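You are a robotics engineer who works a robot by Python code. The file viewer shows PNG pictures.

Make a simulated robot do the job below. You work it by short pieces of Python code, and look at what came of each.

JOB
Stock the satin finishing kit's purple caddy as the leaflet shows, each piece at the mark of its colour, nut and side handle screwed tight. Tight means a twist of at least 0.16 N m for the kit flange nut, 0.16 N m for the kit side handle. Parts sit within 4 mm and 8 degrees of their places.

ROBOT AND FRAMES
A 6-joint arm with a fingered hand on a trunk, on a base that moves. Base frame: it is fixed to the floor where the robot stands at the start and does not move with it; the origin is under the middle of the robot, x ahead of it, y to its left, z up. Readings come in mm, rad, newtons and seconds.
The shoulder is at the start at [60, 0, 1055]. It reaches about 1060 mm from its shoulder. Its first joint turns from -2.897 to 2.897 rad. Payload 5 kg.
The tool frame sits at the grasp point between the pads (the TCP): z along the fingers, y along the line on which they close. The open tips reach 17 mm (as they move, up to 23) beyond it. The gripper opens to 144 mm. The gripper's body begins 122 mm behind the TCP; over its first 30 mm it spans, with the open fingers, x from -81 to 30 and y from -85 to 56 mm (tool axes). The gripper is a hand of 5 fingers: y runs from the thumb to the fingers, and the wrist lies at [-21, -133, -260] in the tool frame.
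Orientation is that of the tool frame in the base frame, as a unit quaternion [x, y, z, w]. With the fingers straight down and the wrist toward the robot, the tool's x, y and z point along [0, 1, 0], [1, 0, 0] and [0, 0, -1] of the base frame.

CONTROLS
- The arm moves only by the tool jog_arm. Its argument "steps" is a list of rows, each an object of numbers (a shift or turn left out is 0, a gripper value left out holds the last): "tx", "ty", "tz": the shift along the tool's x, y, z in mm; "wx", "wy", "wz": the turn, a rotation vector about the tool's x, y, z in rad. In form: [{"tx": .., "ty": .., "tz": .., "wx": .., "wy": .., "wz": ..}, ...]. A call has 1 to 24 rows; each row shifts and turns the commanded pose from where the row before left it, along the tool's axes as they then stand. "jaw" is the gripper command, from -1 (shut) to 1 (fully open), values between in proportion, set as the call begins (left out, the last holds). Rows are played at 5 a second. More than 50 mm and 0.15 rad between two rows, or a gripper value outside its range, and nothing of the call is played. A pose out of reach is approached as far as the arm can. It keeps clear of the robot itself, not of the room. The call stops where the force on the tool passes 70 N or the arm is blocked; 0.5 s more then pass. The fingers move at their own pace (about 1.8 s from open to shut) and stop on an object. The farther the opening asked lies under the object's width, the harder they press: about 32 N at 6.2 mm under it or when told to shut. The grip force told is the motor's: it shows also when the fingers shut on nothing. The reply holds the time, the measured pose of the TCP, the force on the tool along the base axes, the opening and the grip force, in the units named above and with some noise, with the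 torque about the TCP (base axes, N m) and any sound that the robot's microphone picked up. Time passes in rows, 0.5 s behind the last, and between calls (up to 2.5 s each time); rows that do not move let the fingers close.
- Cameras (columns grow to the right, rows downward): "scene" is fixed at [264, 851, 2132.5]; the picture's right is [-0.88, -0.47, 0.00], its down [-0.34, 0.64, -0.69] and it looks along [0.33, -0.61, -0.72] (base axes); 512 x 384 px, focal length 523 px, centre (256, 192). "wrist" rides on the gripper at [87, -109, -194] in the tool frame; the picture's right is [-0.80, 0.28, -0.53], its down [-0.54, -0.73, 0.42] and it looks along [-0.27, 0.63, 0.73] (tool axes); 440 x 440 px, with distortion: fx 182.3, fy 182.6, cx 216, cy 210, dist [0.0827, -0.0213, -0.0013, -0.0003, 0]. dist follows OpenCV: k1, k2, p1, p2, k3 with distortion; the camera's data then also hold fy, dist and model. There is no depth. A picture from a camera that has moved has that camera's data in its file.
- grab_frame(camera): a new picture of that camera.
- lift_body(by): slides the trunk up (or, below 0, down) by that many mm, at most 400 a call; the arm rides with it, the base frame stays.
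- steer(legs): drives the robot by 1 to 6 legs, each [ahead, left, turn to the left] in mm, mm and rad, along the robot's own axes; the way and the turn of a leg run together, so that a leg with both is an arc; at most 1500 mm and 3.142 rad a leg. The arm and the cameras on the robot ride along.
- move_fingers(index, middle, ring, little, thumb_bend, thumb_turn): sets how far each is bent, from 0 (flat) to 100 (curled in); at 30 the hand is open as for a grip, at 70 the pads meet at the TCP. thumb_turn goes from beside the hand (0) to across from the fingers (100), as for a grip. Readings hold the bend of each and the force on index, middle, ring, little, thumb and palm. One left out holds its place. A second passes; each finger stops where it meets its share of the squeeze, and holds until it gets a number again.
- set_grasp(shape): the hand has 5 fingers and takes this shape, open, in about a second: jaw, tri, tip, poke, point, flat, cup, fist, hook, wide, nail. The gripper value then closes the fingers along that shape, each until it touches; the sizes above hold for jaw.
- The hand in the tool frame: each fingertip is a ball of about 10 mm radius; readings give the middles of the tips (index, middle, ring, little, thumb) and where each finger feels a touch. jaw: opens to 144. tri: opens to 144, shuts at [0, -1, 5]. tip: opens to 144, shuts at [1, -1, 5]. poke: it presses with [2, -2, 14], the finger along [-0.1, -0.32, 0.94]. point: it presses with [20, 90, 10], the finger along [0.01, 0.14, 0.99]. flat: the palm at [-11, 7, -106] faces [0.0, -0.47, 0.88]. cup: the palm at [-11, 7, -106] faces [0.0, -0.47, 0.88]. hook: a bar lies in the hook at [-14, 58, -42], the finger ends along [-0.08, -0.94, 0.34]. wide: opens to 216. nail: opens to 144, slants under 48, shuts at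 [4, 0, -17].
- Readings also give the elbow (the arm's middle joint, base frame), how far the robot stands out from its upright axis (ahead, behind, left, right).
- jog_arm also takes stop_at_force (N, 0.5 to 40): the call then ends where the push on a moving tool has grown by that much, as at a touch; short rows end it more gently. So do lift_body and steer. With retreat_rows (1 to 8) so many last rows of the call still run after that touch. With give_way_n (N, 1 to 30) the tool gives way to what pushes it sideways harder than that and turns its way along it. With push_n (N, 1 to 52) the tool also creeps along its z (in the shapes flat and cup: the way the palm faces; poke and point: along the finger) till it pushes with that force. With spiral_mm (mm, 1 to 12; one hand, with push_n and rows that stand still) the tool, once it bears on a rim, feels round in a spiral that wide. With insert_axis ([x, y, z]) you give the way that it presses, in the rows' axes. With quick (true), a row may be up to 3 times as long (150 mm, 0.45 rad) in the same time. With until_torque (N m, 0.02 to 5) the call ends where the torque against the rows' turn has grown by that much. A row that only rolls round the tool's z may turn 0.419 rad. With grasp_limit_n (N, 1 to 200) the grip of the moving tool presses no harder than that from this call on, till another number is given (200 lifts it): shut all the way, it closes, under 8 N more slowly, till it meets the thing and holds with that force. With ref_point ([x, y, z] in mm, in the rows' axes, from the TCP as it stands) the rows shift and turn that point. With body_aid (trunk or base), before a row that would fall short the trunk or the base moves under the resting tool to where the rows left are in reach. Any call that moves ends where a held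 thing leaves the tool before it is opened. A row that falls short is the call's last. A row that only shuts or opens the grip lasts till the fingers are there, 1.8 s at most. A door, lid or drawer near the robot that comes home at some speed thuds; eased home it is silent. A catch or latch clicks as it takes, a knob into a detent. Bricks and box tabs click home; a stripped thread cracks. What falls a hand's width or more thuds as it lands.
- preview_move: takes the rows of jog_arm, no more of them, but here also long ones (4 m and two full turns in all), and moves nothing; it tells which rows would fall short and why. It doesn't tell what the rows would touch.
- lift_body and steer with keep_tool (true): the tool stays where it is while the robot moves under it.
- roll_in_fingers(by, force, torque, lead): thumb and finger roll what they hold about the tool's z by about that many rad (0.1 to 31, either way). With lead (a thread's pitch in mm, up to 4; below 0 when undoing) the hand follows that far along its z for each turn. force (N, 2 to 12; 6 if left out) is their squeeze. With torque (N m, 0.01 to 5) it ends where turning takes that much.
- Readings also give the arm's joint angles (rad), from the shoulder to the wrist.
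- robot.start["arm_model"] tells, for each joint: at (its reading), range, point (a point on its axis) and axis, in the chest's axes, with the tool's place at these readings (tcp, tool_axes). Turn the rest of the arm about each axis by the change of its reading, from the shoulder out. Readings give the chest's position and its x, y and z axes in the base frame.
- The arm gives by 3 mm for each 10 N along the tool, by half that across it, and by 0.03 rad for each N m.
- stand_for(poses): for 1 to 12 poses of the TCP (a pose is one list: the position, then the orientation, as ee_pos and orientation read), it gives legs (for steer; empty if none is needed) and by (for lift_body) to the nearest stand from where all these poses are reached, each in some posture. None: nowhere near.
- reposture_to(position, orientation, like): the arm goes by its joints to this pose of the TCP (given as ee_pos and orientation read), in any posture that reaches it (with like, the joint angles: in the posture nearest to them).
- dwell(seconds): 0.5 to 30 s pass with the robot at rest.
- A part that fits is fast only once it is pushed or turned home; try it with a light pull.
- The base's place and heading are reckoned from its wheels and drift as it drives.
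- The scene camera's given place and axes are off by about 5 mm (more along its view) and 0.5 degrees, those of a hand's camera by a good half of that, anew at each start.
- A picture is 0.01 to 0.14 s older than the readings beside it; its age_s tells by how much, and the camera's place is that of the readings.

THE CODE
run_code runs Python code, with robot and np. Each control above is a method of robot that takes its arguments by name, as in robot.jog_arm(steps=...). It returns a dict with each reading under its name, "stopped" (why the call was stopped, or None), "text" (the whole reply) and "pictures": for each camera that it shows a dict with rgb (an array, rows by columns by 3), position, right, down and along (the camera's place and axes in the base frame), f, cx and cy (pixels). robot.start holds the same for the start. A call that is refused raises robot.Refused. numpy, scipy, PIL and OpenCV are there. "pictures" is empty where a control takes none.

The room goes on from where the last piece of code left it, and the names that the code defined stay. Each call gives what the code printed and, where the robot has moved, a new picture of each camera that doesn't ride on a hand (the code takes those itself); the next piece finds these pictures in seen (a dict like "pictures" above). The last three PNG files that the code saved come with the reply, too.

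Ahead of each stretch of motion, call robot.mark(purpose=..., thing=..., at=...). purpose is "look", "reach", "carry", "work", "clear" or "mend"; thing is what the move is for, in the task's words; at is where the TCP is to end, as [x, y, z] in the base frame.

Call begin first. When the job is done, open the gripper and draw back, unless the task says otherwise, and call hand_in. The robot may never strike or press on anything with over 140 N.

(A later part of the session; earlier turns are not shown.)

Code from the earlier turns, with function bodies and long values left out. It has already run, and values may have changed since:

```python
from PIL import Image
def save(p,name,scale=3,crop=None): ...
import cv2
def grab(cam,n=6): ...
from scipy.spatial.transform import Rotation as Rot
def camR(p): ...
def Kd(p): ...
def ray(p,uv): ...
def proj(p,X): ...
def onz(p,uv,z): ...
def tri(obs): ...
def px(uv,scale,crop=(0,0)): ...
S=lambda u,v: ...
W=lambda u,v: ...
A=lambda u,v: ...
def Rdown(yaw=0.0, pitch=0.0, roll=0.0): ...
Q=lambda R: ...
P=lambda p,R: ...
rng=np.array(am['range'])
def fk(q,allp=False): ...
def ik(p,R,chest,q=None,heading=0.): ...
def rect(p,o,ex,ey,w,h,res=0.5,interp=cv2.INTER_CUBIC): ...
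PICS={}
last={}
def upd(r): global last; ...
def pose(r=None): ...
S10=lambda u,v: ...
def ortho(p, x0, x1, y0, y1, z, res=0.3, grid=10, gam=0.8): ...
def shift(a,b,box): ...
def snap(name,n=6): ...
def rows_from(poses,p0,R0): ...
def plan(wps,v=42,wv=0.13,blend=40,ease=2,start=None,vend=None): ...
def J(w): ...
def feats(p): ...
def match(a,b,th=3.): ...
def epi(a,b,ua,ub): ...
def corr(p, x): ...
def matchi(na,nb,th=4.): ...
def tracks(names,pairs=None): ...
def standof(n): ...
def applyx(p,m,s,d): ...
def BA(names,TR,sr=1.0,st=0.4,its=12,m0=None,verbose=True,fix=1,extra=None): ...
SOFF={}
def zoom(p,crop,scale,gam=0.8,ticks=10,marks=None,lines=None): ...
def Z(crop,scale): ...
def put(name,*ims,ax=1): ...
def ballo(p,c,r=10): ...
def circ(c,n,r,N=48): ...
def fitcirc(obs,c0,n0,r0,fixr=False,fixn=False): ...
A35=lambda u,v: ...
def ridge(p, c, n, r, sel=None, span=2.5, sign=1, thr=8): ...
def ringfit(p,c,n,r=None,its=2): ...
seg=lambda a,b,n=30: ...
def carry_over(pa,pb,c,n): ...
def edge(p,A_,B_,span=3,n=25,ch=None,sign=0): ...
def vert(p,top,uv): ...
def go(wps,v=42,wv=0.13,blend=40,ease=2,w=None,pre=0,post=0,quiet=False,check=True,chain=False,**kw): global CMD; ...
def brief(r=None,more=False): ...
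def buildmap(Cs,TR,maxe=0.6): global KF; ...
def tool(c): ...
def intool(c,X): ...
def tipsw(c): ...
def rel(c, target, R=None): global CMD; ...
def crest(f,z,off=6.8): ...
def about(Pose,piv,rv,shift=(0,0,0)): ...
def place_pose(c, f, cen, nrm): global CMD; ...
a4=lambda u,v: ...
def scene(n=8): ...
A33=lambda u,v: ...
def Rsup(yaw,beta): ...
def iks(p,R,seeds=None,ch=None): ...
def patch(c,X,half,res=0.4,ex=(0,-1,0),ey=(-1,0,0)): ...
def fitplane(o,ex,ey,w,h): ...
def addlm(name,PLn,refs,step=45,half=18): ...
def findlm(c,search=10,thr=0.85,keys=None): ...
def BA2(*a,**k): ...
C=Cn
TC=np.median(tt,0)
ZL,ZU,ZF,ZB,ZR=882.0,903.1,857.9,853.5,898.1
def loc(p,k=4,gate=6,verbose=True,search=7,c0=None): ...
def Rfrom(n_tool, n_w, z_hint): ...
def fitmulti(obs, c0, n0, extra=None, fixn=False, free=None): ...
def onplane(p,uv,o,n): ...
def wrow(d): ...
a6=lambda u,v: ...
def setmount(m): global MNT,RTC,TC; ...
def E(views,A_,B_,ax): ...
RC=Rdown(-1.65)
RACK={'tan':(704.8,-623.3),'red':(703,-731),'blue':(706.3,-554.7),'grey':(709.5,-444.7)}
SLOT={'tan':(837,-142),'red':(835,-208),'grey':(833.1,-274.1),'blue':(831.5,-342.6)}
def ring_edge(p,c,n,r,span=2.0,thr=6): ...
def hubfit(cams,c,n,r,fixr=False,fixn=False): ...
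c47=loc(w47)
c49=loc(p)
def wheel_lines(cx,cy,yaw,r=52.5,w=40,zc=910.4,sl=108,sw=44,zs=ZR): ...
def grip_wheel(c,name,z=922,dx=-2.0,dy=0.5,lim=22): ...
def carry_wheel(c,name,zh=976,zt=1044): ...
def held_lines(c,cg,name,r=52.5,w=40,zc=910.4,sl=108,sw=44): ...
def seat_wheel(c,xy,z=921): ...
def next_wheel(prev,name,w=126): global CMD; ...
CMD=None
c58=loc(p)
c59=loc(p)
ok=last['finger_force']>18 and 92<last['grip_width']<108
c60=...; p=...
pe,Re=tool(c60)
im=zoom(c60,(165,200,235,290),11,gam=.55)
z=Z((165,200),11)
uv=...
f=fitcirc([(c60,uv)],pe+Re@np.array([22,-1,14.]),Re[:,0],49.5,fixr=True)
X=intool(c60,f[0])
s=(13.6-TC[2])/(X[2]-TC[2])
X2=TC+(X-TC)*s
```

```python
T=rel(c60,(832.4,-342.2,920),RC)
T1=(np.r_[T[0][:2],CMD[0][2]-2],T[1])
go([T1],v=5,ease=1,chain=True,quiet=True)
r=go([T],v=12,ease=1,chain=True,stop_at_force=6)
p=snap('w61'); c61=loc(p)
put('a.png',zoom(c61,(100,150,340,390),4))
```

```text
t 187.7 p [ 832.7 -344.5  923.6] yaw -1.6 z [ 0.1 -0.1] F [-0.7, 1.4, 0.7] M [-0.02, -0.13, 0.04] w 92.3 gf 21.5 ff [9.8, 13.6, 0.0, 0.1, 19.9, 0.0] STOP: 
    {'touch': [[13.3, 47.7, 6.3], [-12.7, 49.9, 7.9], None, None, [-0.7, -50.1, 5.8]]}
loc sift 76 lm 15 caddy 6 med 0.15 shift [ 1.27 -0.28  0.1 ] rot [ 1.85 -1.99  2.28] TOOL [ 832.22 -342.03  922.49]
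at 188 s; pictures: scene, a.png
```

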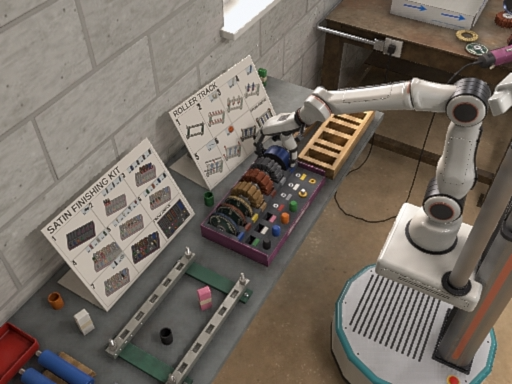

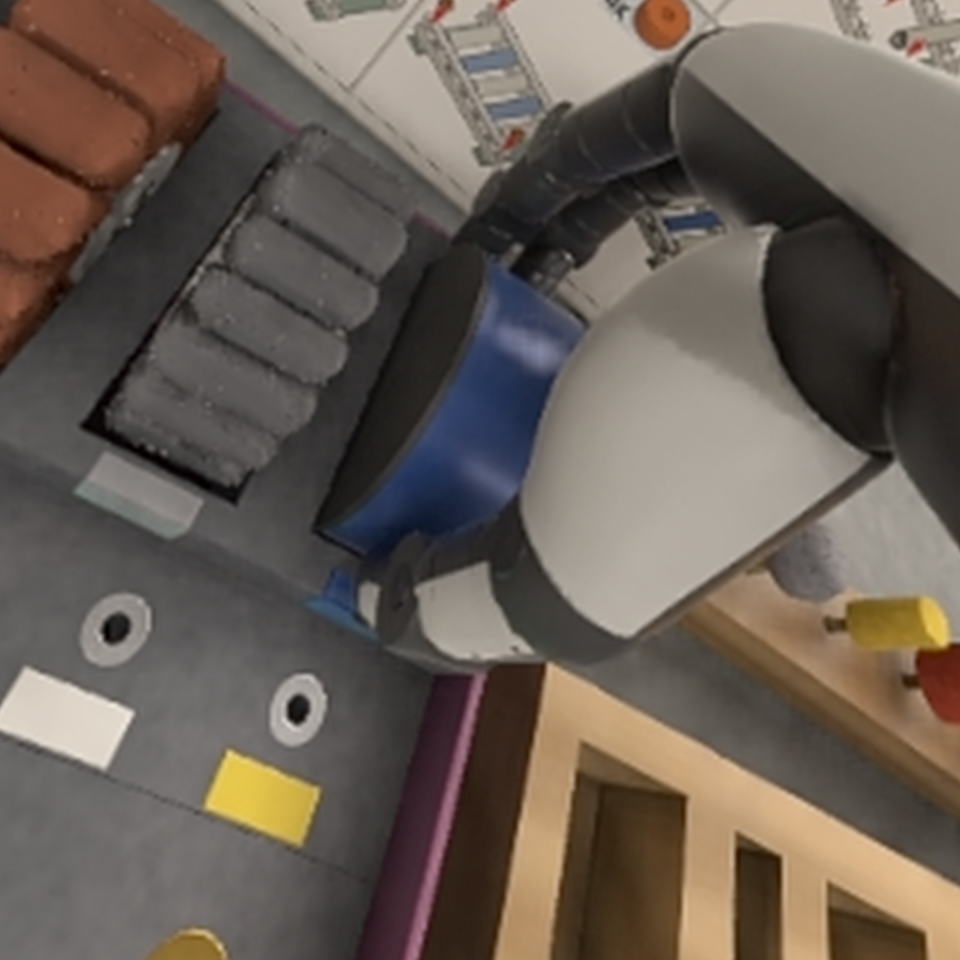

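```python
print(robot.start['arm_model'])
print(SOFF)
put('a.png',zoom(c49,(190,120,280,180),10),zoom(c58,(230,120,320,200),7))
put('b.png',ortho(c47,670,790,-150,20,ZL,res=0.17))
print(list(PICS.keys()))
```

```text
{'at': [1.3563, -0.03648, 0.0, 1.72107, 0.16546, 1.61391, -1.94883], 'range': [[-2.86234, 2.86234], [-1.46608, 2.05949], [0.0, 0.0], [0.03491, 2.56563], [-2.86234, 2.86234], [-2.86234, 2.86234], [-3.00197, 3.00197]], 'point': [[60.0, 0.5, -171.4], [60.0, 0.6, 0.2], [59.2, 4.5, 106.3], [65.6, -24.8, 355.2], [94.3, -156.5, 379.2], [153.3, -427.4, 347.7], [195.4, -427.4, 291.8]], 'axis': [[0.0, -0.0006, -1.0], [0.9771, 0.2128, -0.0002], [0.0, 0.0, 0.0], [0.9771, 0.2128, -0.0002], [0.2114, -0.9709, -0.1129], [0.9437, -0.3196, 0.0851], [0.6018, -0.0004, -0.7986]], 'slides': [False, False, False, False, False, False, False], 'tcp': [286.6, -406.2, 87.5], 'tool_axes': [[0.0, 1.0, -0.0005], [1.0, 0.0, 0.0], [0.0, -0.0005, -1.0]]}
{0: array([-0.36, -1.36, -4.29]), 1: array([0., 0., 0.])}
['w1', 'w0', 'w2', 'w3', 'w3b', 'w4', 'w5', 'w6', 'w7', 'w8', 'w9', 'w10', 'w11', 'w12', 'w13', 'w14', 'w15', 'w16', 'w17', 'w18', 'w19', 'w20', 'w21', 'w22', 'w23', 'w24', 'w25', 'w26', 'w27', 'w28', 'w29', 'w30', 'w31', 'w32', 'w33', 'w34', 'w35', 'w36', 'w37', 'w38', 'w39', 'w40', 'w41', 'w42', 'w43', 'w44', 'w45', 'w46', 'w47', 'w48', 'w49', 'w50', 'w51', 'w52', 'w53', 'w54', 'w55', 'w56', 'w57', 'w58', 'w59', 'w60', 'w61']
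at 188 s; pictures: a.png, b.png
```

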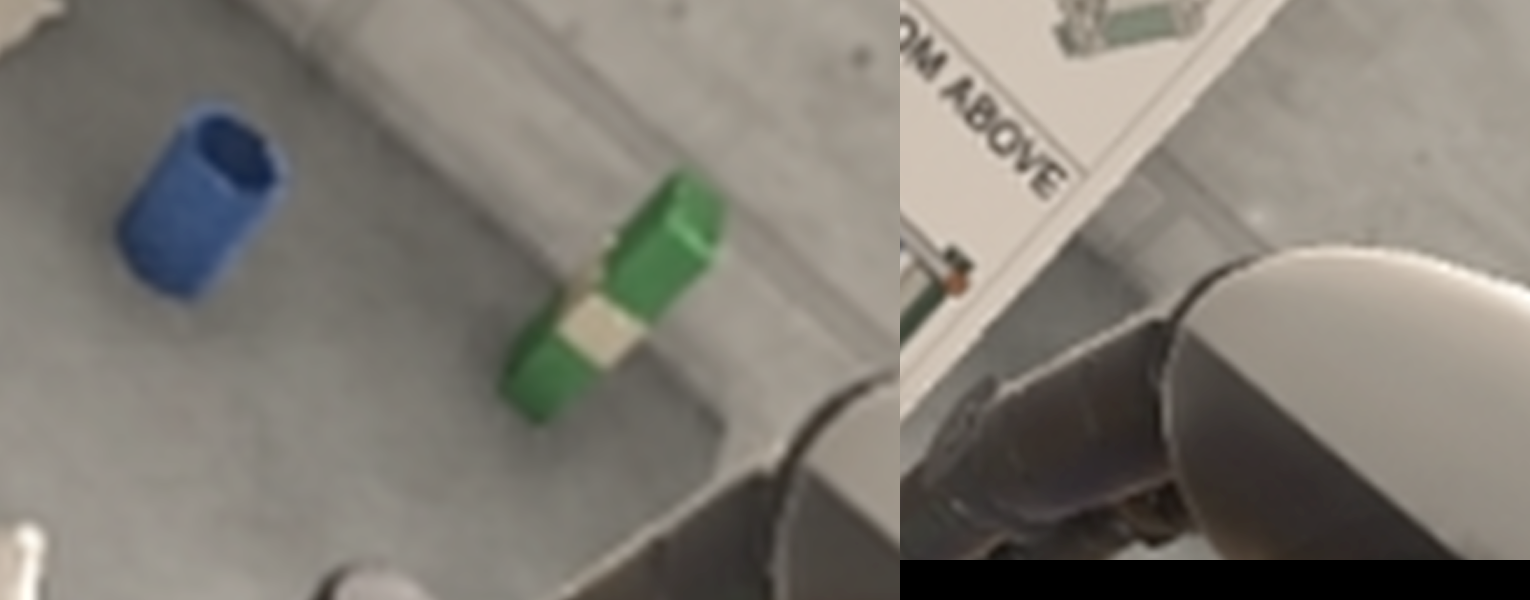

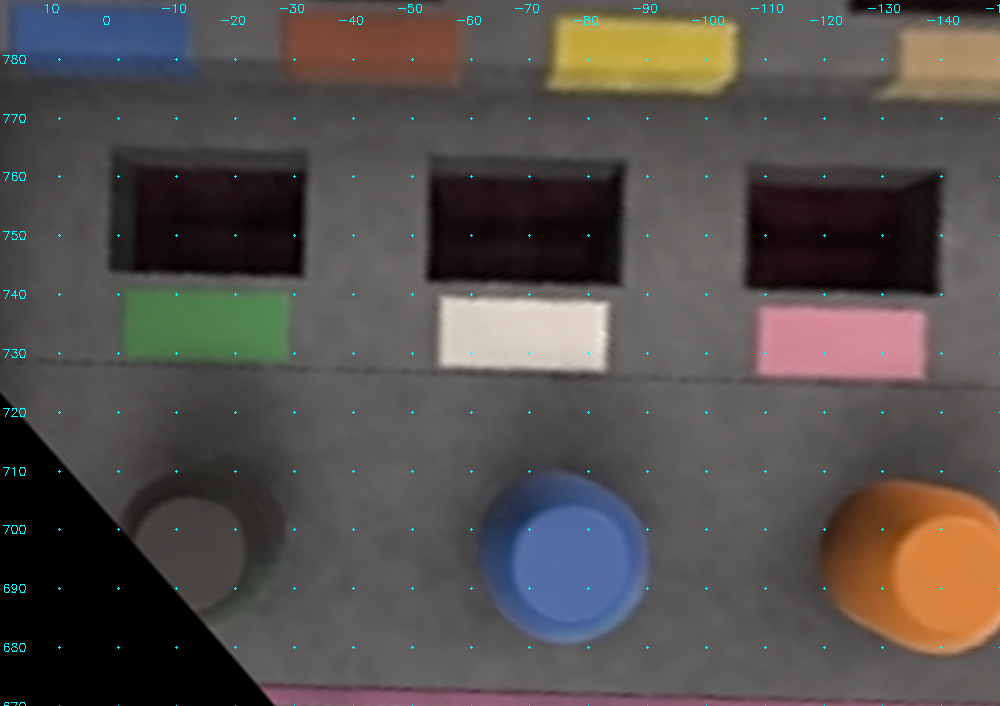

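```python
POCK={'green':(753.8,-15.2),'white':(752.4,-69.4),'pink':(751,-123.3)}
CAM=dict(C)
for k in PICS:
    if k not in CAM and ('c'+k[1:]) in globals() and isinstance(globals()['c'+k[1:]],dict) and 'rgb' in globals()['c'+k[1:]]: CAM[k]=globals()['c'+k[1:]]
print(list(CAM))
def views(X,half=60,out=220,names=None,gam=.8,lines=None):
    ims=[]
    for k in (names or CAM):
        c=CAM[k]; d=(np.array(X)-c['position'])@camR(c)
        if d[2]<50 or abs(d[0]/d[2])>1.3 or abs(d[1]/d[2])>1.3: continue
        u=proj(c,X); h,w=c['rgb'].shape[:2]
        if not(8<u[0]<w-8 and 8<u[1]<h-8): continue
        s=half*Kd(c)[0][0,0]/d[2]
        im=zoom(c,(u[0]-s,u[1]-s,u[0]+s,u[1]+s),out/(2*s),gam=gam,lines=lines); im=cv2.resize(im,(out,out))
        cv2.putText(im,'%s %d'%(k,d[2]),(2,12),0,.45,(0,255,255),1); ims.append(im)
    return ims
def sheet(name,ims,n=6):
    ims=ims+[np.zeros_like(ims[0])]*((-len(ims))%n)
    Image.fromarray(np.vstack([np.hstack(ims[i:i+n]) for i in range(0,len(ims),n)])).save(name)
CAM['S']=scene()
sheet('a.png',views((1115,-785,890),out=160),8)
sheet('b.png',views((760,228,890),out=160),8)
sheet('c.png',views((1005,443,890),out=160),8)
```

```text
['w0', 'w1', 'w2', 'w3b', 'w4', 'w5', 'w7', 'w8', 'w9', 'w10', 'w12', 'w13', 'w14', 'w23', 'w22', 'w20', 'w17', 'w3', 'w6', 'w11', 'w15', 'w16', 'w18', 'w19', 'w21', 'w24', 'w25', 'w26', 'w27', 'w28', 'w29', 'w30', 'w31', 'w32', 'w33', 'w34', 'w35', 'w36', 'w37', 'w38', 'w39', 'w40', 'w41', 'w42', 'w43', 'w44', 'w45', 'w46', 'w47', 'w48', 'w49', 'w50', 'w51', 'w52', 'w53', 'w54', 'w55', 'w56', 'w57', 'w58', 'w59', 'w60', 'w61']
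at 188 s; pictures: a.png, b.png, c.png
```

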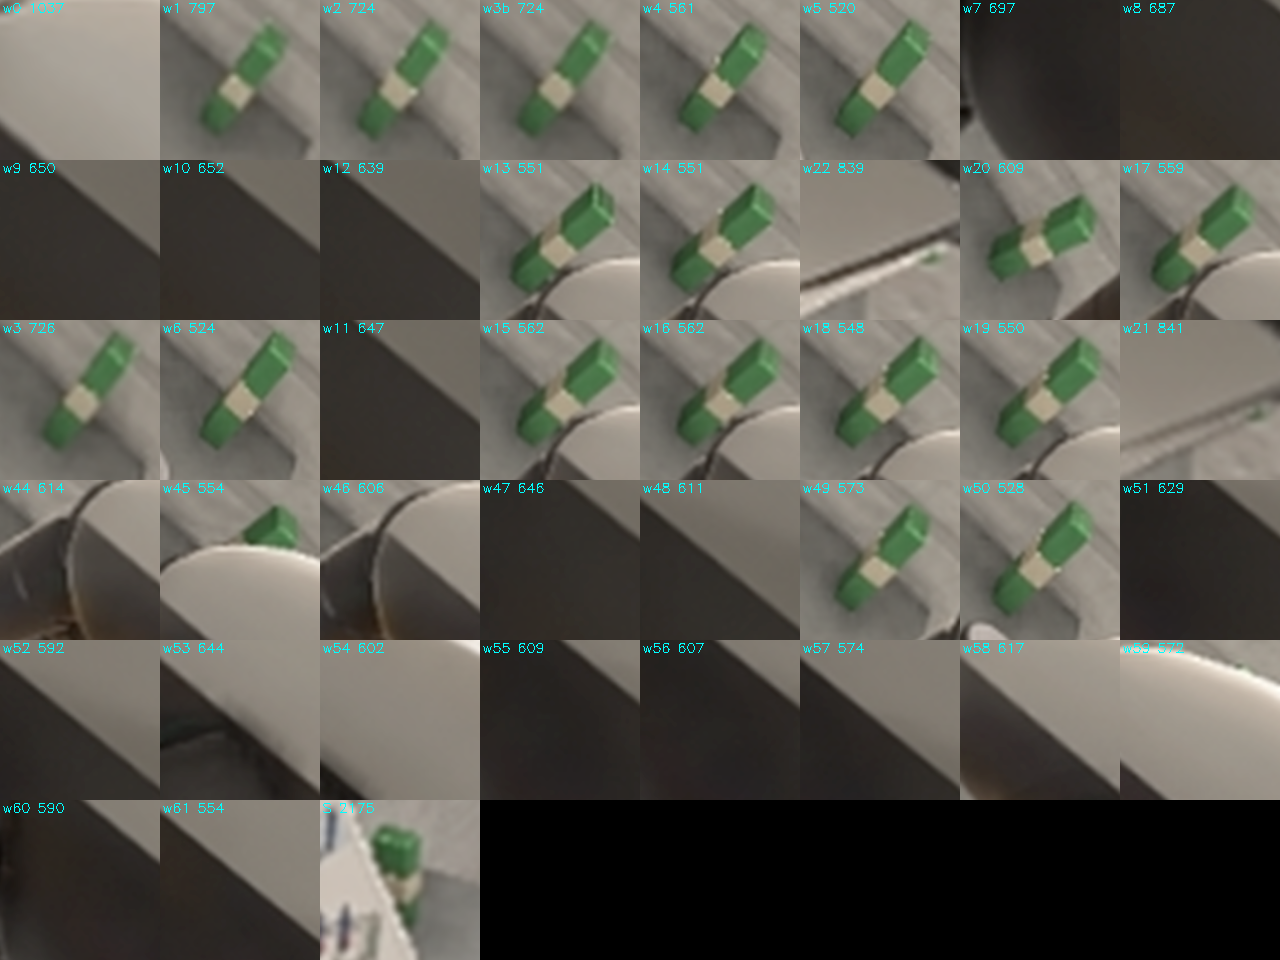

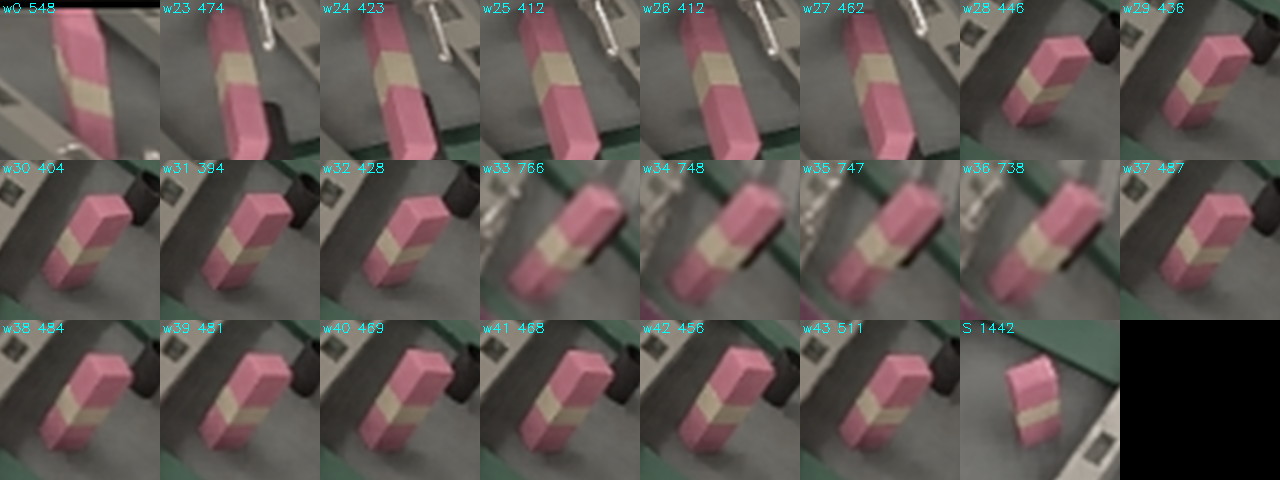

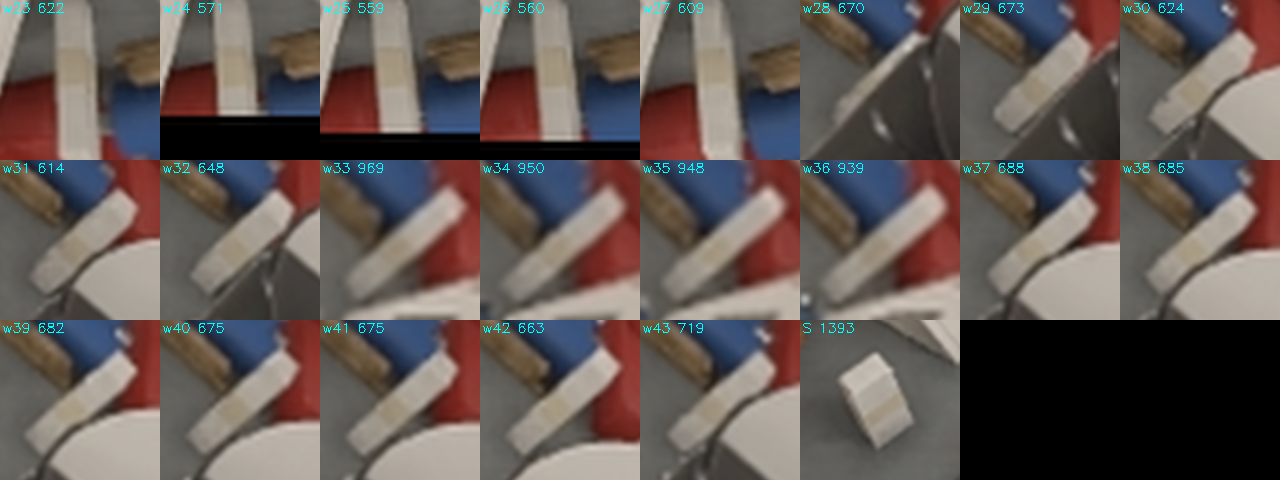

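```python
def boxfaces(x,y,yaw,L,W,H,z0=ZB,b0=.34,b1=.58,R=None):
    # yaw: direction of the thin axis (deg); W thin, L long
    a=np.radians(yaw); e=np.array([np.cos(a),np.sin(a),0]); n=np.array([-np.sin(a),np.cos(a),0]); u=np.array([0,0,1.])
    if R is not None: e,n,u=R@e,R@n,R@u
    c=np.array([x,y,z0]); co=[c+e*i*W/2+n*j*L/2 for i,j in((1,1),(-1,1),(-1,-1),(1,-1))]
    F=[(np.array(co)+u*H,u)]
    for k,nn in enumerate((n,-e,-n,e)):
        p,q=co[k],co[(k+1)%4]
        for h0,h1 in((0,b0),(b0,b1),(b1,1)): F.append((np.array([p+u*H*h0,q+u*H*h0,q+u*H*h1,p+u*H*h1]),nn))
    return F
SS=8
def cover(c,F,crop,sig=.55):
    x0,y0,x1,y1=crop; out=[]; lab=np.zeros(((y1-y0)*SS,(x1-x0)*SS),np.uint8)
    ids={}
    for i,f in enumerate(F):
        P,n=f[0],f[1]; g=f[2] if len(f)>2 else i
        ids.setdefault(g,len(ids)+1)
        if n is not None and (c['position']-P.mean(0))@n<=0: continue
        U=(proj(c,P)-[x0,y0]+.5)*SS-.5
        cv2.fillPoly(lab,[np.round(U*16).astype(np.int32)],ids[g],cv2.LINE_8,4)
    for g in range(1,len(ids)+1):
        m=cv2.resize((lab==g).astype(np.float32),(x1-x0,y1-y0),interpolation=cv2.INTER_AREA)
        out.append(cv2.GaussianBlur(m,(0,0),sig))
    return np.stack(out,-1)
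def synthfit(cams,model,x0,step,prior=None,rounds=2,pad=2,show=None,masks=None,verbose=True):
    x=np.array(x0,float); step=np.array(step,float); free=step>0
    for rd in range(rounds):
        D=[]
        for i,c in enumerate(cams):
            U=proj(c,np.vstack([f[0] for f in model(x)])); h,w=c['rgb'].shape[:2]
            crop=(max(0,int(U[:,0].min())-8),max(0,int(U[:,1].min())-8),min(w,int(U[:,0].max())+9),min(h,int(U[:,1].max())+9))
            im=c['rgb'][crop[1]:crop[3],crop[0]:crop[2]]
            m=(cover(c,model(x),crop).sum(-1)>.3).astype(np.uint8)
            md=cv2.dilate(m,cv2.getStructuringElement(cv2.MORPH_ELLIPSE,(2*pad+1,)*2))
            bg=cv2.inpaint(np.ascontiguousarray(im),md,2,cv2.INPAINT_TELEA).astype(float)
            sel=md>0
            if masks is not None and masks[i] is not None: sel&=masks[i][crop[1]:crop[3],crop[0]:crop[2]]
            D.append((c,crop,im.astype(float),bg,sel))
        def res(y,ret=False):
            xx=x.copy(); xx[free]=x[free]+y*step[free]; F=model(xx); o=[]; sy=[]
            for c,crop,im,bg,sel in D:
                A=cover(c,F,crop); al=A.sum(-1,keepdims=True); t=(im-(1-al)*bg)[sel]; a=A[sel]
                col=np.linalg.solve(a.T@a+1e-2*np.eye(a.shape[1]),a.T@t+1e-2*im[sel].mean(0))
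                o.append((a@col-t).ravel()); sy.append((im,A@col+(1-al)*bg))
            if prior is not None: o.append(((xx-np.array(x0))*np.array(prior)))
            return sy if ret else np.concatenate(o)
        n=free.sum(); y=np.zeros(n); r=res(y); lam=1e-2
        cost=lambda r:np.log1p((r/12)**2).sum()
        for it in range(14):
            Jm=np.array([(res(y+d)-res(y-d))/2 for d in np.eye(n)]).T; wt=1/(1+(r/12)**2)
            H=Jm.T@(Jm*wt[:,None]); g=Jm.T@(r*wt); ok=False
            for k in range(4):
                dy=-np.linalg.solve(H+lam*np.diag(np.diag(H))+1e-6*np.eye(n),g)*1.3; r2=res(y+dy)
                if cost(r2)<cost(r): y=y+dy;r=r2;lam/=3;ok=True;break
                lam*=8
            if not ok or np.abs(dy).max()<.05: break
        sy=res(y,True); x[free]+=y*step[free]
    if verbose: print(np.round(x,2),'rms',np.sqrt((r**2).mean()).round(1))
    if show:
        ims=[]
        for a,b in sy:
            s=240/max(a.shape[:2]); ims.append(np.vstack([np.pad(cv2.resize(np.clip(k,0,255).astype(np.uint8),None,fx=s,fy=s,interpolation=cv2.INTER_CUBIC),((0,2),(0,2),(0,0))) for k in(a,b)]))
        put(show,*ims)
    return x
barm=lambda x:boxfaces(*x[:6],b0=x[6],b1=x[7])
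cams=[CAM[k] for k in('w0','w25','w30','w31','w42','S')]
for yw in (-40,0,40,90):
    xb=synthfit(cams,barm,[760,228,yw,30,18,78,.34,.58],[.4,.4,2,0,0,.5,.008,.008],rounds=2)
```

```text
[763.24 228.55 -36.79  30.    18.    74.59   0.34   0.59] rms 10.0
[762.99 228.49 -35.94  30.    18.    74.51   0.34   0.6 ] rms 10.1
[762.12 226.54  31.71  30.    18.    77.49   0.3    0.56] rms 18.1
[760.3  230.73  94.05  30.    18.    75.2    0.3    0.54] rms 18.1
at 188 s; pictures: none, as the robot has not moved
```

```python
xb=synthfit(cams,barm,[763,228.5,-36,30,18,74.5,.34,.6],[.4,.4,2,.4,.4,.5,.008,.008],rounds=2,show='a.png')
BAR={'pink':xb}
cg=[CAM[k] for k in('w4','w5','w20','w6','w49','w50')]
for yw in (-40,0,40,90):
    xg=synthfit(cg,barm,[1115,-785,yw,*xb[3:]],[.6,.6,3,0,0,0,0,0],rounds=3)
cw=[CAM[k] for k in('w23','w31','w42','w35','S')]
for yw in (-40,0,40,90):
    xg=synthfit(cw,barm,[1005,443,yw,*xb[3:]],[.6,.6,3,0,0,0,0,0],rounds=3)
```

```text
[764.03 229.8  -36.22  33.26  19.7   73.56   0.35   0.6 ] rms 8.2
[1116.39 -791.25  -51.5    33.26   19.7    73.56    0.35    0.6 ] rms 15.0
[1111.96 -779.28   31.44   33.26   19.7    73.56    0.35    0.6 ] rms 16.0
[1111.31 -779.62   37.55   33.26   19.7    73.56    0.35    0.6 ] rms 16.0
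[1119.77 -786.09   88.51   33.26   19.7    73.56    0.35    0.6 ] rms 10.8
[1008.2   443.72  -18.54   33.26   19.7    73.56    0.35    0.6 ] rms 14.4
[1008.2   443.74  -18.57   33.26   19.7    73.56    0.35    0.6 ] rms 14.4
[1013.09  439.46   22.97   33.26   19.7    73.56    0.35    0.6 ] rms 20.2
[1003.24  444.86   99.72   33.26   19.7    73.56    0.35    0.6 ] rms 20.7
at 188 s; pictures: a.png
```

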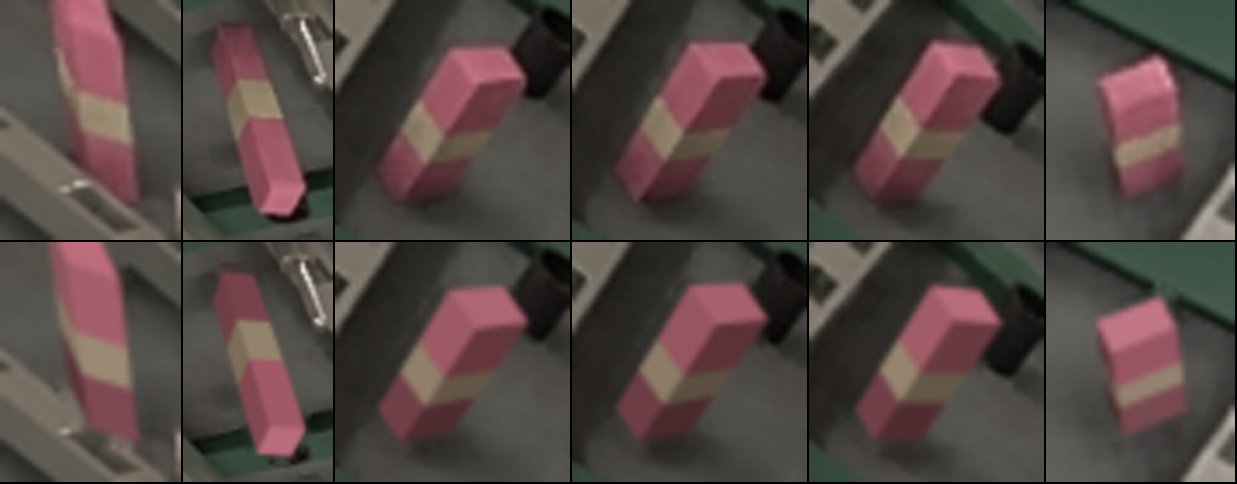

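```python
BAR['green']=synthfit(cg,barm,[1119.8,-786,88.5,31,18.5,74.5,.35,.6],[.6,.6,3,0,0,0,0,0],rounds=2,show='a.png')
BAR['white']=synthfit(cw,barm,[1008.2,443.7,-18.5,31,18.5,74.5,.35,.6],[.6,.6,3,0,0,0,0,0],rounds=2,show='b.png')
print({k:v for k,v in last.items() if k not in('pictures','text')})
ims=[]
for X in ((961,-113,872),(1070,-665,872),(796,365,872),(1128,421,872)):
    v=views(X,half=45,out=110); v=v[::max(1,len(v)//12+1)]; v=(v+[np.zeros((110,110,3),np.uint8)]*12)[:12]; ims+=v
sheet('c.png',ims,12)
```

```text
[1117.84 -785.39   91.4    31.     18.5    74.5     0.35    0.6 ] rms 11.2
[1007.8   443.05  -15.49   31.     18.5    74.5     0.35    0.6 ] rms 14.6
{'stopped': None, 't': 187.7, 'ee_pos': [832.7, -344.5, 923.6], 'orientation': [0.717, 0.697, 0.0, 0.001], 'force': [-0.7, 1.4, 0.7], 'moment': [-0.02, -0.13, 0.04], 'grip_width': 92.3, 'finger_force': 21.5, 'shape': 'tri', 'bend': [45.0, 45.0, 100.0, 100.0, 44.0, 99.0], 'finger forces': [9.8, 13.6, 0.0, 0.1, 19.9, 0.0], 'fingertips': [[13.7, 54.6, 5.8], [-11.6, 54.8, 4.8], [-36.8, -5.7, -93.1], [-53.2, -7.4, -99.8], [0.8, -57.8, 4.2]], 'touch': [[13.3, 47.7, 6.3], [-12.7, 49.9, 7.9], None, None, [-0.7, -50.1, 5.8]], 'joint angles': [-0.079, -0.023, 0.0, 2.002, -0.283, 0.606, 0.04], 'elbow': [305.8, -388.8, 1310.3], "joints allow a turn about the tool's z of": [2.618, 0.0], 'trunk travel left (down, up)': [-365.0, 225.0], 'robot x, y, heading': [215.0, -394.9, -0.001], 'stands out': [715.0, 319.0, 319.0, 319.0], 'chest position': [216.1, -393.9, 955.8], 'chest axes': [[1.0, -0.002, -0.0007], [0.002, 1.0, -0.0006], [0.0007, 0.0006, 1.0]]}
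at 188 s; pictures: a.png, b.png, c.png
```

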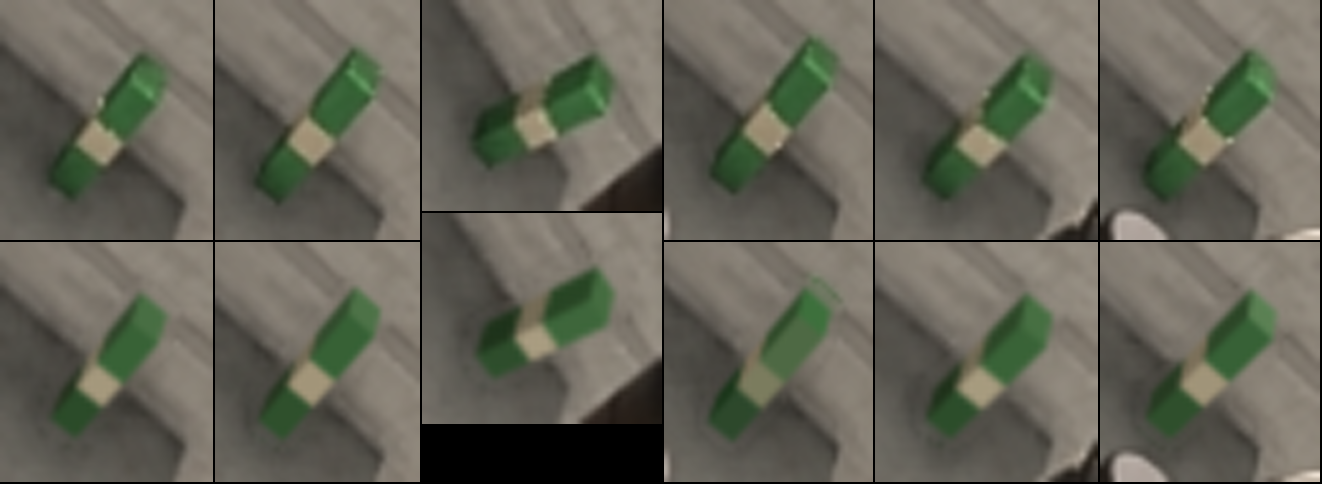

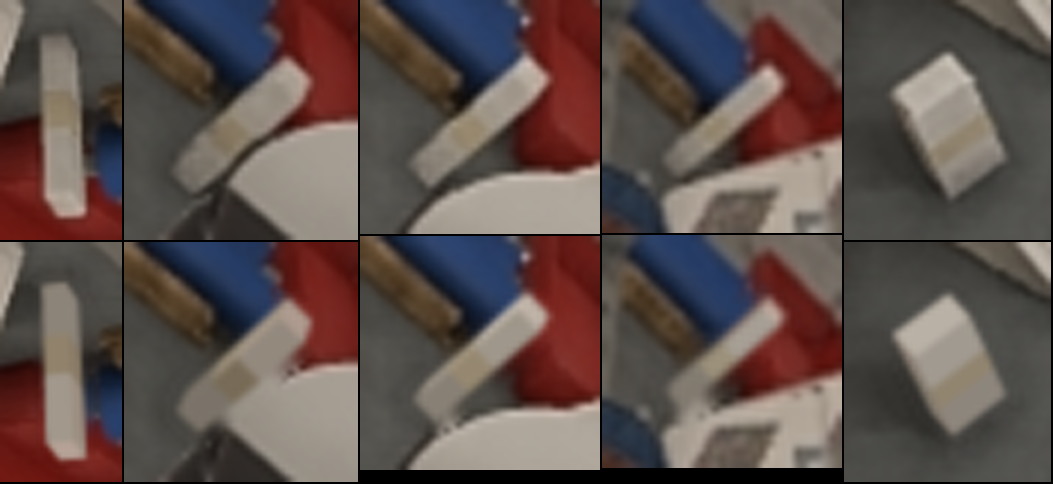

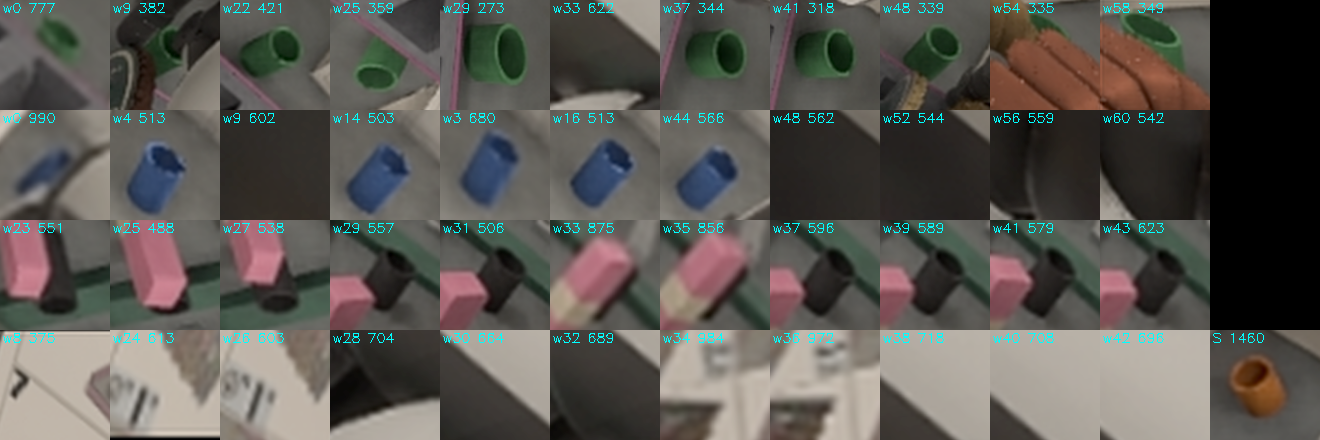

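```python
def best(p,R,ch):
    o=[]
    for s5 in (1,):
        for s4,s6 in ((0,0),(-1.5,1.5),(1.5,-1.5),(0,2.5),(0,-2.5)):
            a=np.arctan2(p[1]-ch[1],p[0]-ch[0]-60)
            q,e=ik(p,R,np.array(ch,float),np.array([-a,.3,0,1.3,s4,s5,s6]))
            if e<.5: o.append(q)
    if not o: return None
    m=lambda q:min(np.minimum(q-rng[:,0],rng[:,1]-q)[[0,1,3,4,5,6]])
    return max(o,key=m)
for st in ((380,-395),(380,-250),(380,-170),(380,-100)):
    ch=(st[0],st[1],956); print('STAND',st)
    for nm,p,yw in (('gbar',(1118,-785,925),1.4),('wbar',(1008,443,925),-16),('bsl',(1070,-665,885),-35),('osl',(1128,421,885),35),('osl',(1128,421,885),0)):
        s=''
        for pt in (0,10,20,30,40):
            q=best(p,Rdown(yw,pt),ch); s+=' %d:%s'%(pt,'--' if q is None else '%.2f'%q[3])
        print(nm,s)
```

```text
STAND (380, -395)
gbar  0:0.90 10:1.16 20:1.35 30:1.49 40:1.59
wbar  0:-- 10:-- 20:-- 30:-- 40:--
bsl  0:1.63 10:1.82 20:1.97 30:2.10 40:--
osl  0:-- 10:-- 20:-- 30:-- 40:--
osl  0:-- 10:-- 20:-- 30:-- 40:--
STAND (380, -250)
gbar  0:-- 10:-- 20:0.66 30:0.91 40:1.05
wbar  0:-- 10:-- 20:-- 30:-- 40:--
bsl  0:1.34 10:1.56 20:1.74 30:1.88 40:1.98
osl  0:-- 10:-- 20:0.55 30:0.92 40:1.10
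osl  0:-- 10:-- 20:-- 30:-- 40:--
STAND (380, -170)
gbar  0:-- 10:-- 20:-- 30:-- 40:0.31
wbar  0:-- 10:-- 20:0.48 30:0.68 40:0.78
bsl  0:1.08 10:1.34 20:1.54 30:1.70 40:1.80
osl  0:-- 10:0.68 20:1.04 30:1.25 40:1.39
osl  0:-- 10:-- 20:0.62 30:0.87 40:1.01
STAND (380, -100)
gbar  0:-- 10:-- 20:-- 30:-- 40:--
wbar  0:0.71 10:0.91 20:1.04 30:1.14 40:1.21
bsl  0:0.73 10:1.09 20:1.33 30:1.50 40:1.62
osl  0:0.60 10:1.03 20:1.28 30:1.46 40:1.58
osl  0:-- 10:0.82 20:1.06 30:1.22 40:1.32
at 188 s; pictures: none, as the robot has not moved
```

```python
print(Rdown(0,0,30)[:,2], Rdown(0,20,0)[:,2])
def Rl(yaw,pitch=0,lean=0):
    # lean>0: the hand's body leans toward tool +x (camera side), about the closing line before pitching
    R0=np.array([[0,1,0],[1,0,0],[0,0,-1.]]).T
    return Rot.from_euler('z',yaw,degrees=True).as_matrix()@R0@Rot.from_euler('x',-pitch,degrees=True).as_matrix()@Rot.from_euler('y',-lean,degrees=True).as_matrix()
print(Rl(0,0,30)@np.array([-21,-133,-260]))
tasks=[('gplace',(754,-15,929),Rl(-91.65,10)),('wpick',(1008,443,925),Rl(-16,15)),('wplace',(752,-69,929),Rl(-1.65,15)),('ppick',(763,229,925),Rl(-36,15)),('pplace',(751,-123,929),Rl(-1.65,15)),
('cone',(842,-664,915),Rl(-10,0,30)),('ball',(853,-512,912),Rl(-20,0,30)),('hred',(750,-177,915),Rl(-20,0,30)),('hyel',(745,-339,915),Rl(-20,0,30)),
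('osl',(1128,421,888),Rl(0,15,30)),('opeg',(695,-132,920),Rl(-30,15,30)),('ksl',(796,365,888),Rl(20,0,0)),('kpeg',(698,-16,920),Rl(-30,0,0)),('gsl',(961,-113,888),Rl(0,0,0)),('gpeg',(694,-190,920),Rl(-30,0,0))]
for st in ((380,0),(380,60),(380,120),(340,80)):
    print('STAND',st)
    for nm,p,R in tasks:
        q=best(p,R,(st[0],st[1],956)); print('  ',nm,None if q is None else np.round(q[[0,1,3,4,5,6]],2))
for st in ((330,-395),(350,-395),(380,-395),(350,-450)):
    q=best((1118,-785,925),Rl(1.4,10),(st[0],st[1],956)); print(st,q)
```

```text
[ 0.    0.5  -0.87] [ 0.34  0.   -0.94]
[-133.    111.81  235.67]
STAND (380, 0)
   gplace [-0.5  -0.24  2.27 -1.32  1.95  1.62]
   wpick [-0.91  0.51  1.41 -1.34  1.24  1.29]
   wplace None
   ppick [-1.14 -0.15  2.24 -1.41  1.67  1.59]
   pplace None
   cone [ 1.07  0.5   1.4   0.32  0.59 -1.56]
   ball [ 0.84  0.18  1.85 -0.32  0.36 -0.57]
   hred [ 0.12 -0.61  2.56 -1.09  0.89  0.32]
   hyel [ 0.71 -0.38  2.42 -0.58  0.4  -0.26]
   osl [-0.82  1.    0.75 -1.49  1.48  0.56]
   opeg None
   ksl [-0.9  -0.1   2.17 -0.78  0.68  0.81]
   kpeg None
   gsl [ 0.34 -0.02  2.09  0.29  0.57 -0.8 ]
   gpeg None
STAND (380, 60)
   gplace [-0.33 -0.31  2.33 -1.33  1.82  1.56]
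   wpick [-0.84  0.38  1.6  -1.34  1.14  1.34]
   wplace None
   ppick [-1.05 -0.31  2.39 -1.41  1.61  1.56]
   pplace [ 1.05 -0.58  2.56  0.75  1.05 -1.88]
   cone [ 1.11  0.67  1.13  0.27  0.71 -1.58]
   ball [ 0.91  0.31  1.69 -0.14  0.39 -0.81]
   hred [ 0.37 -0.55  2.53 -0.95  0.68  0.16]
   hyel [ 0.85 -0.25  2.31 -0.29  0.33 -0.59]
   osl [-0.76  0.81  1.07 -1.49  1.34  0.72]
   opeg None
   ksl [-0.79 -0.23  2.3  -0.68  0.62  0.66]
   kpeg None
   gsl [ 0.47  0.04  2.02  0.38  0.64 -1.02]
   gpeg [ 1.01 -0.58  2.48  0.23  0.83 -0.96]
STAND (380, 120)
   gplace [-0.14 -0.36  2.37 -1.32  1.66  1.5 ]
   wpick [-0.76  0.26  1.76 -1.34  1.04  1.38]
   wplace [ 1.06 -0.56  2.55  0.76  1.05 -1.89]
   ppick [-0.94 -0.48  2.51 -1.41  1.54  1.49]
   pplace [ 1.16 -0.39  2.44  0.76  1.11 -2.03]
   cone [ 1.15  0.9   0.76  0.18  0.89 -1.58]
   ball [ 0.98  0.44  1.5  -0.04  0.46 -0.98]
   hred [ 0.58 -0.46  2.47 -0.76  0.5  -0.05]
   hyel [ 0.96 -0.11  2.18 -0.02  0.31 -0.92]
   osl [-0.69  0.68  1.29 -1.5   1.22  0.82]
   opeg None
   ksl [-0.64 -0.35  2.4  -0.52  0.58  0.42]
   kpeg None
   gsl [ 0.58  0.12  1.93  0.42  0.72 -1.18]
   gpeg [ 1.12 -0.4   2.36  0.33  0.82 -1.14]
STAND (340, 80)
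   gplace [-0.24 -0.21  2.25 -1.32  1.73  1.55]
   wpick [-0.76  0.42  1.55 -1.31  1.08  1.3 ]
   wplace None
   ppick [-0.91 -0.3   2.37 -1.41  1.48  1.54]
   pplace [ 0.96 -0.44  2.47  0.83  0.93 -1.84]
   cone [ 1.08  0.81  0.91  0.16  0.79 -1.48]
   ball [ 0.88  0.42  1.54 -0.22  0.45 -0.74]
   hred [ 0.39 -0.4   2.43 -0.98  0.62  0.22]
   hyel [ 0.81 -0.13  2.2  -0.41  0.33 -0.44]
   osl [-0.7   0.88  0.96 -1.46  1.3   0.66]
   opeg None
   ksl [-0.67 -0.18  2.25 -0.56  0.56  0.49]
   kpeg None
   gsl [ 0.47  0.16  1.88  0.35  0.66 -1.  ]
   gpeg [ 0.92 -0.45  2.39  0.22  0.74 -0.85]
(330, -395) [ 0.65  0.79  0.    0.92  0.39  0.99 -1.23]
(350, -395) [ 0.66  0.73  0.    1.02  0.43  0.96 -1.27]
(380, -395) [ 0.69  0.65  0.    1.16  0.48  0.94 -1.34]
(350, -450) [ 0.6   0.62  0.    1.21  0.47  0.85 -1.23]
at 188 s; pictures: none, as the robot has not moved
```

```python
def q4of(p,R,ch):
    a=np.arctan2(p[1]-ch[1],p[0]-ch[0]-60); w=np.array(p)+R@np.array([-21,-133,-260.]); d=np.linalg.norm(w-np.array(ch)-[60,0,0]); return d
# wrist distance versus elbow angle
for nm,p,R in tasks[:3]+tasks[5:7]+tasks[9:10]:
    q=best(p,R,(380,120,956)); print(nm,None if q is None else q[3].round(2),q4of(p,R,(380,120,956)).round())
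sets={'left':[t for t in tasks if t[0] in('gplace','wpick','wplace','ppick','pplace','osl','opeg','ksl','kpeg')],'all':tasks}
for sn,S in sets.items():
    out=[]
    for x in range(200,391,10):
        for y in range(-100,301,10):
            for z in (956,906,856):
                d=np.array([q4of(p,R,(x,y,z)) for _,p,R in S]); out.append((min(d.min()-300,790-d.max()),x,y,z,S[d.argmin()][0],S[d.argmax()][0]))
    out.sort(reverse=True)
    for z in (956,906,856): print(sn,[o for o in out if o[3]==z][:2])
```

```text
gplace 2.37 365.0
wpick 1.76 549.0
wplace 2.55 302.0
cone 0.76 739.0
ball 1.5 612.0
osl 1.29 659.0
left [(np.float64(71.09661984165848), 210, 300, 956, 'ppick', 'osl'), (np.float64(67.79619266200245), 210, 290, 956, 'ppick', 'osl')]
left [(np.float64(79.01339791775979), 230, 300, 906, 'ppick', 'osl'), (np.float64(78.4284247379457), 240, 280, 906, 'ppick', 'osl')]
left [(np.float64(91.78005650867465), 260, 300, 856, 'ppick', 'osl'), (np.float64(90.69540950222012), 270, 280, 856, 'ppick', 'osl')]
all [(np.float64(12.326200340469882), 260, 100, 956, 'opeg', 'cone'), (np.float64(11.189577066077732), 260, 90, 956, 'opeg', 'osl')]
all [(np.float64(19.29500607198861), 280, 80, 906, 'opeg', 'osl'), (np.float64(16.9004752317054), 280, 90, 906, 'opeg', 'cone')]
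all [(np.float64(30.219672885889793), 320, 70, 856, 'opeg', 'osl'), (np.float64(26.65290113971014), 320, 80, 856, 'opeg', 'cone')]
at 188 s; pictures: none, as the robot has not moved
```

```python
P0=pose()
robot.mark(purpose='clear',thing='blue wheel',at=[832,-344,1015])
go([P0[0]+[0,0,0.5]],w=116,post=1,quiet=True)
robot.mark(purpose='reach',thing='green bar',at=[1075,-787,1005])
RG=Rl(1.4)
go([(P0[0]+[0,0,100],RC),((850,-640,1020),RG),((915,-787,1005),RG)],chain=True,blend=50)
upd(robot.set_grasp(shape='tip'))
r=upd(robot.steer(legs=[[160,0,0]])); CMD=None
brief(more=True)
p=snap('w62'); c62=loc(p,gate=12,search=12)
put('a.png',zoom(c62,(0,0,440,440),2))
```

```text
t 190.3 p [ 832.4 -343.5  936.9] yaw -1.6 z [ 0.1 -0.2] F [0.3, -0.4, 0.3] M [0.02, -0.01, -0.02] w 117.5 gf 0.0 ff [0.1, 0.1, 0.0, 0.1, 0.0, 0.0] STOP: stopped in row 3: the held thing left the tool; the commanded pose is now the measured one
t 200.4 p [ 974.  -347.   945.1] yaw -1.3 z [-0.9 -0.1] F [-61.0, -7.4, 25.7] M [-0.01, 0.13, 0.29] w 132.2 gf 0.1 ff [39.6, 0.1, 0.0, 0.0, 25.4, 0.0] STOP: 
    {'touch': [[5.4, 74.8, 16.1], None, None, None, [2.2, -78.6, 7.5]]}
   tips [[0.3, 67.4, 7.6], [-11.1, -5.3, -67.1], [-34.2, -10.2, -78.9], [-53.1, -12.2, -87.2], [1.4, -85.2, 2.4]] bend [36.0, 93.0, 95.0, 96.0, 32.0, 97.0] q [-0.075, -0.056, 0.0, 1.983, -0.279, 0.686, -0.016] base [375.1, -395.2, 0.001] chest [369.4, -394.8, 955.5]
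loc sift 40 lm 0 caddy 0 med 0.64 shift [-35.44  41.55 -17.29] rot [-14.15  81.37 100.62] TOOL [ 928.72 -316.15  934.16]
at 202 s; pictures: scene, a.png
```

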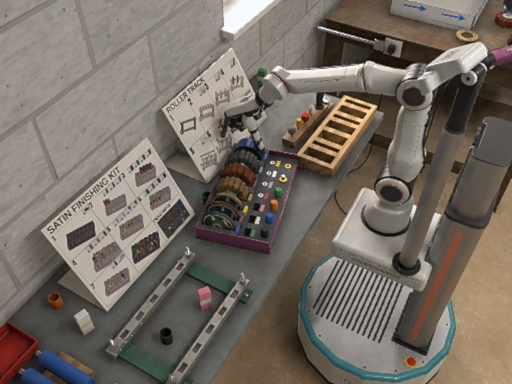

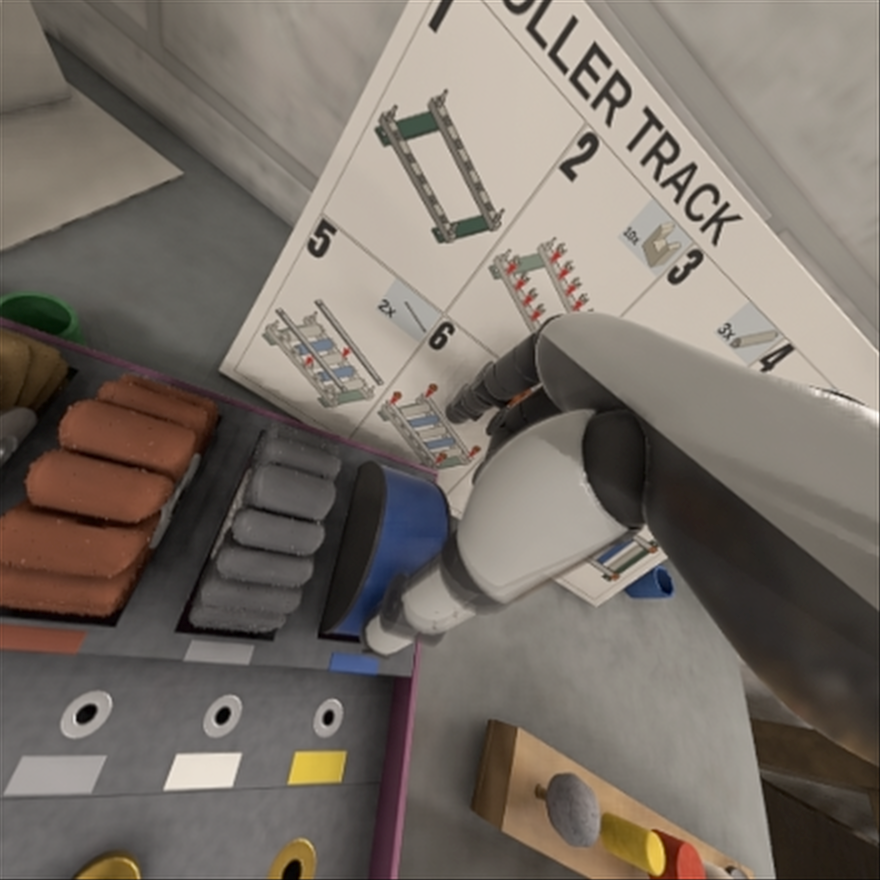

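```python
robot.mark(purpose='mend',thing='caddy',at=[955,-347,940])
CMD=None
r=upd(robot.jog_arm(steps=[wrow([-10,0,0]),wrow([-10,0,0]),wrow([-8,0,0]),{'tx':0.}]))
brief(more=True)
p=snap('w63')
S0=CAM['S']; S1=scene()
put('a.png',zoom(S0,(140,30,400,290),3),zoom(S1,(140,30,400,290),3))
put('b.png',zoom(p,(0,0,440,440),2))
```

```text
t 204.0 p [ 949.7 -346.9  942.1] yaw -1.3 z [-0.8 -0.2] F [-0.5, 0.8, -0.4] M [0.0, -0.01, 0.03] w 139.5 gf 0.1 ff [0.0, 0.1, 0.0, 0.1, 0.1, 0.1] STOP: 
   tips [[-0.2, 81.7, 4.5], [-11.1, -5.3, -67.1], [-34.2, -10.2, -78.9], [-53.1, -12.2, -87.2], [-0.1, -81.5, 3.3]] bend [30.0, 93.0, 95.0, 96.0, 32.0, 97.0] q [-0.082, -0.145, 0.0, 2.073, -0.284, 0.682, -0.003] base [375.4, -395.1, 0.001] chest [375.4, -395.1, 955.6]
at 204 s; pictures: scene, a.png, b.png
```

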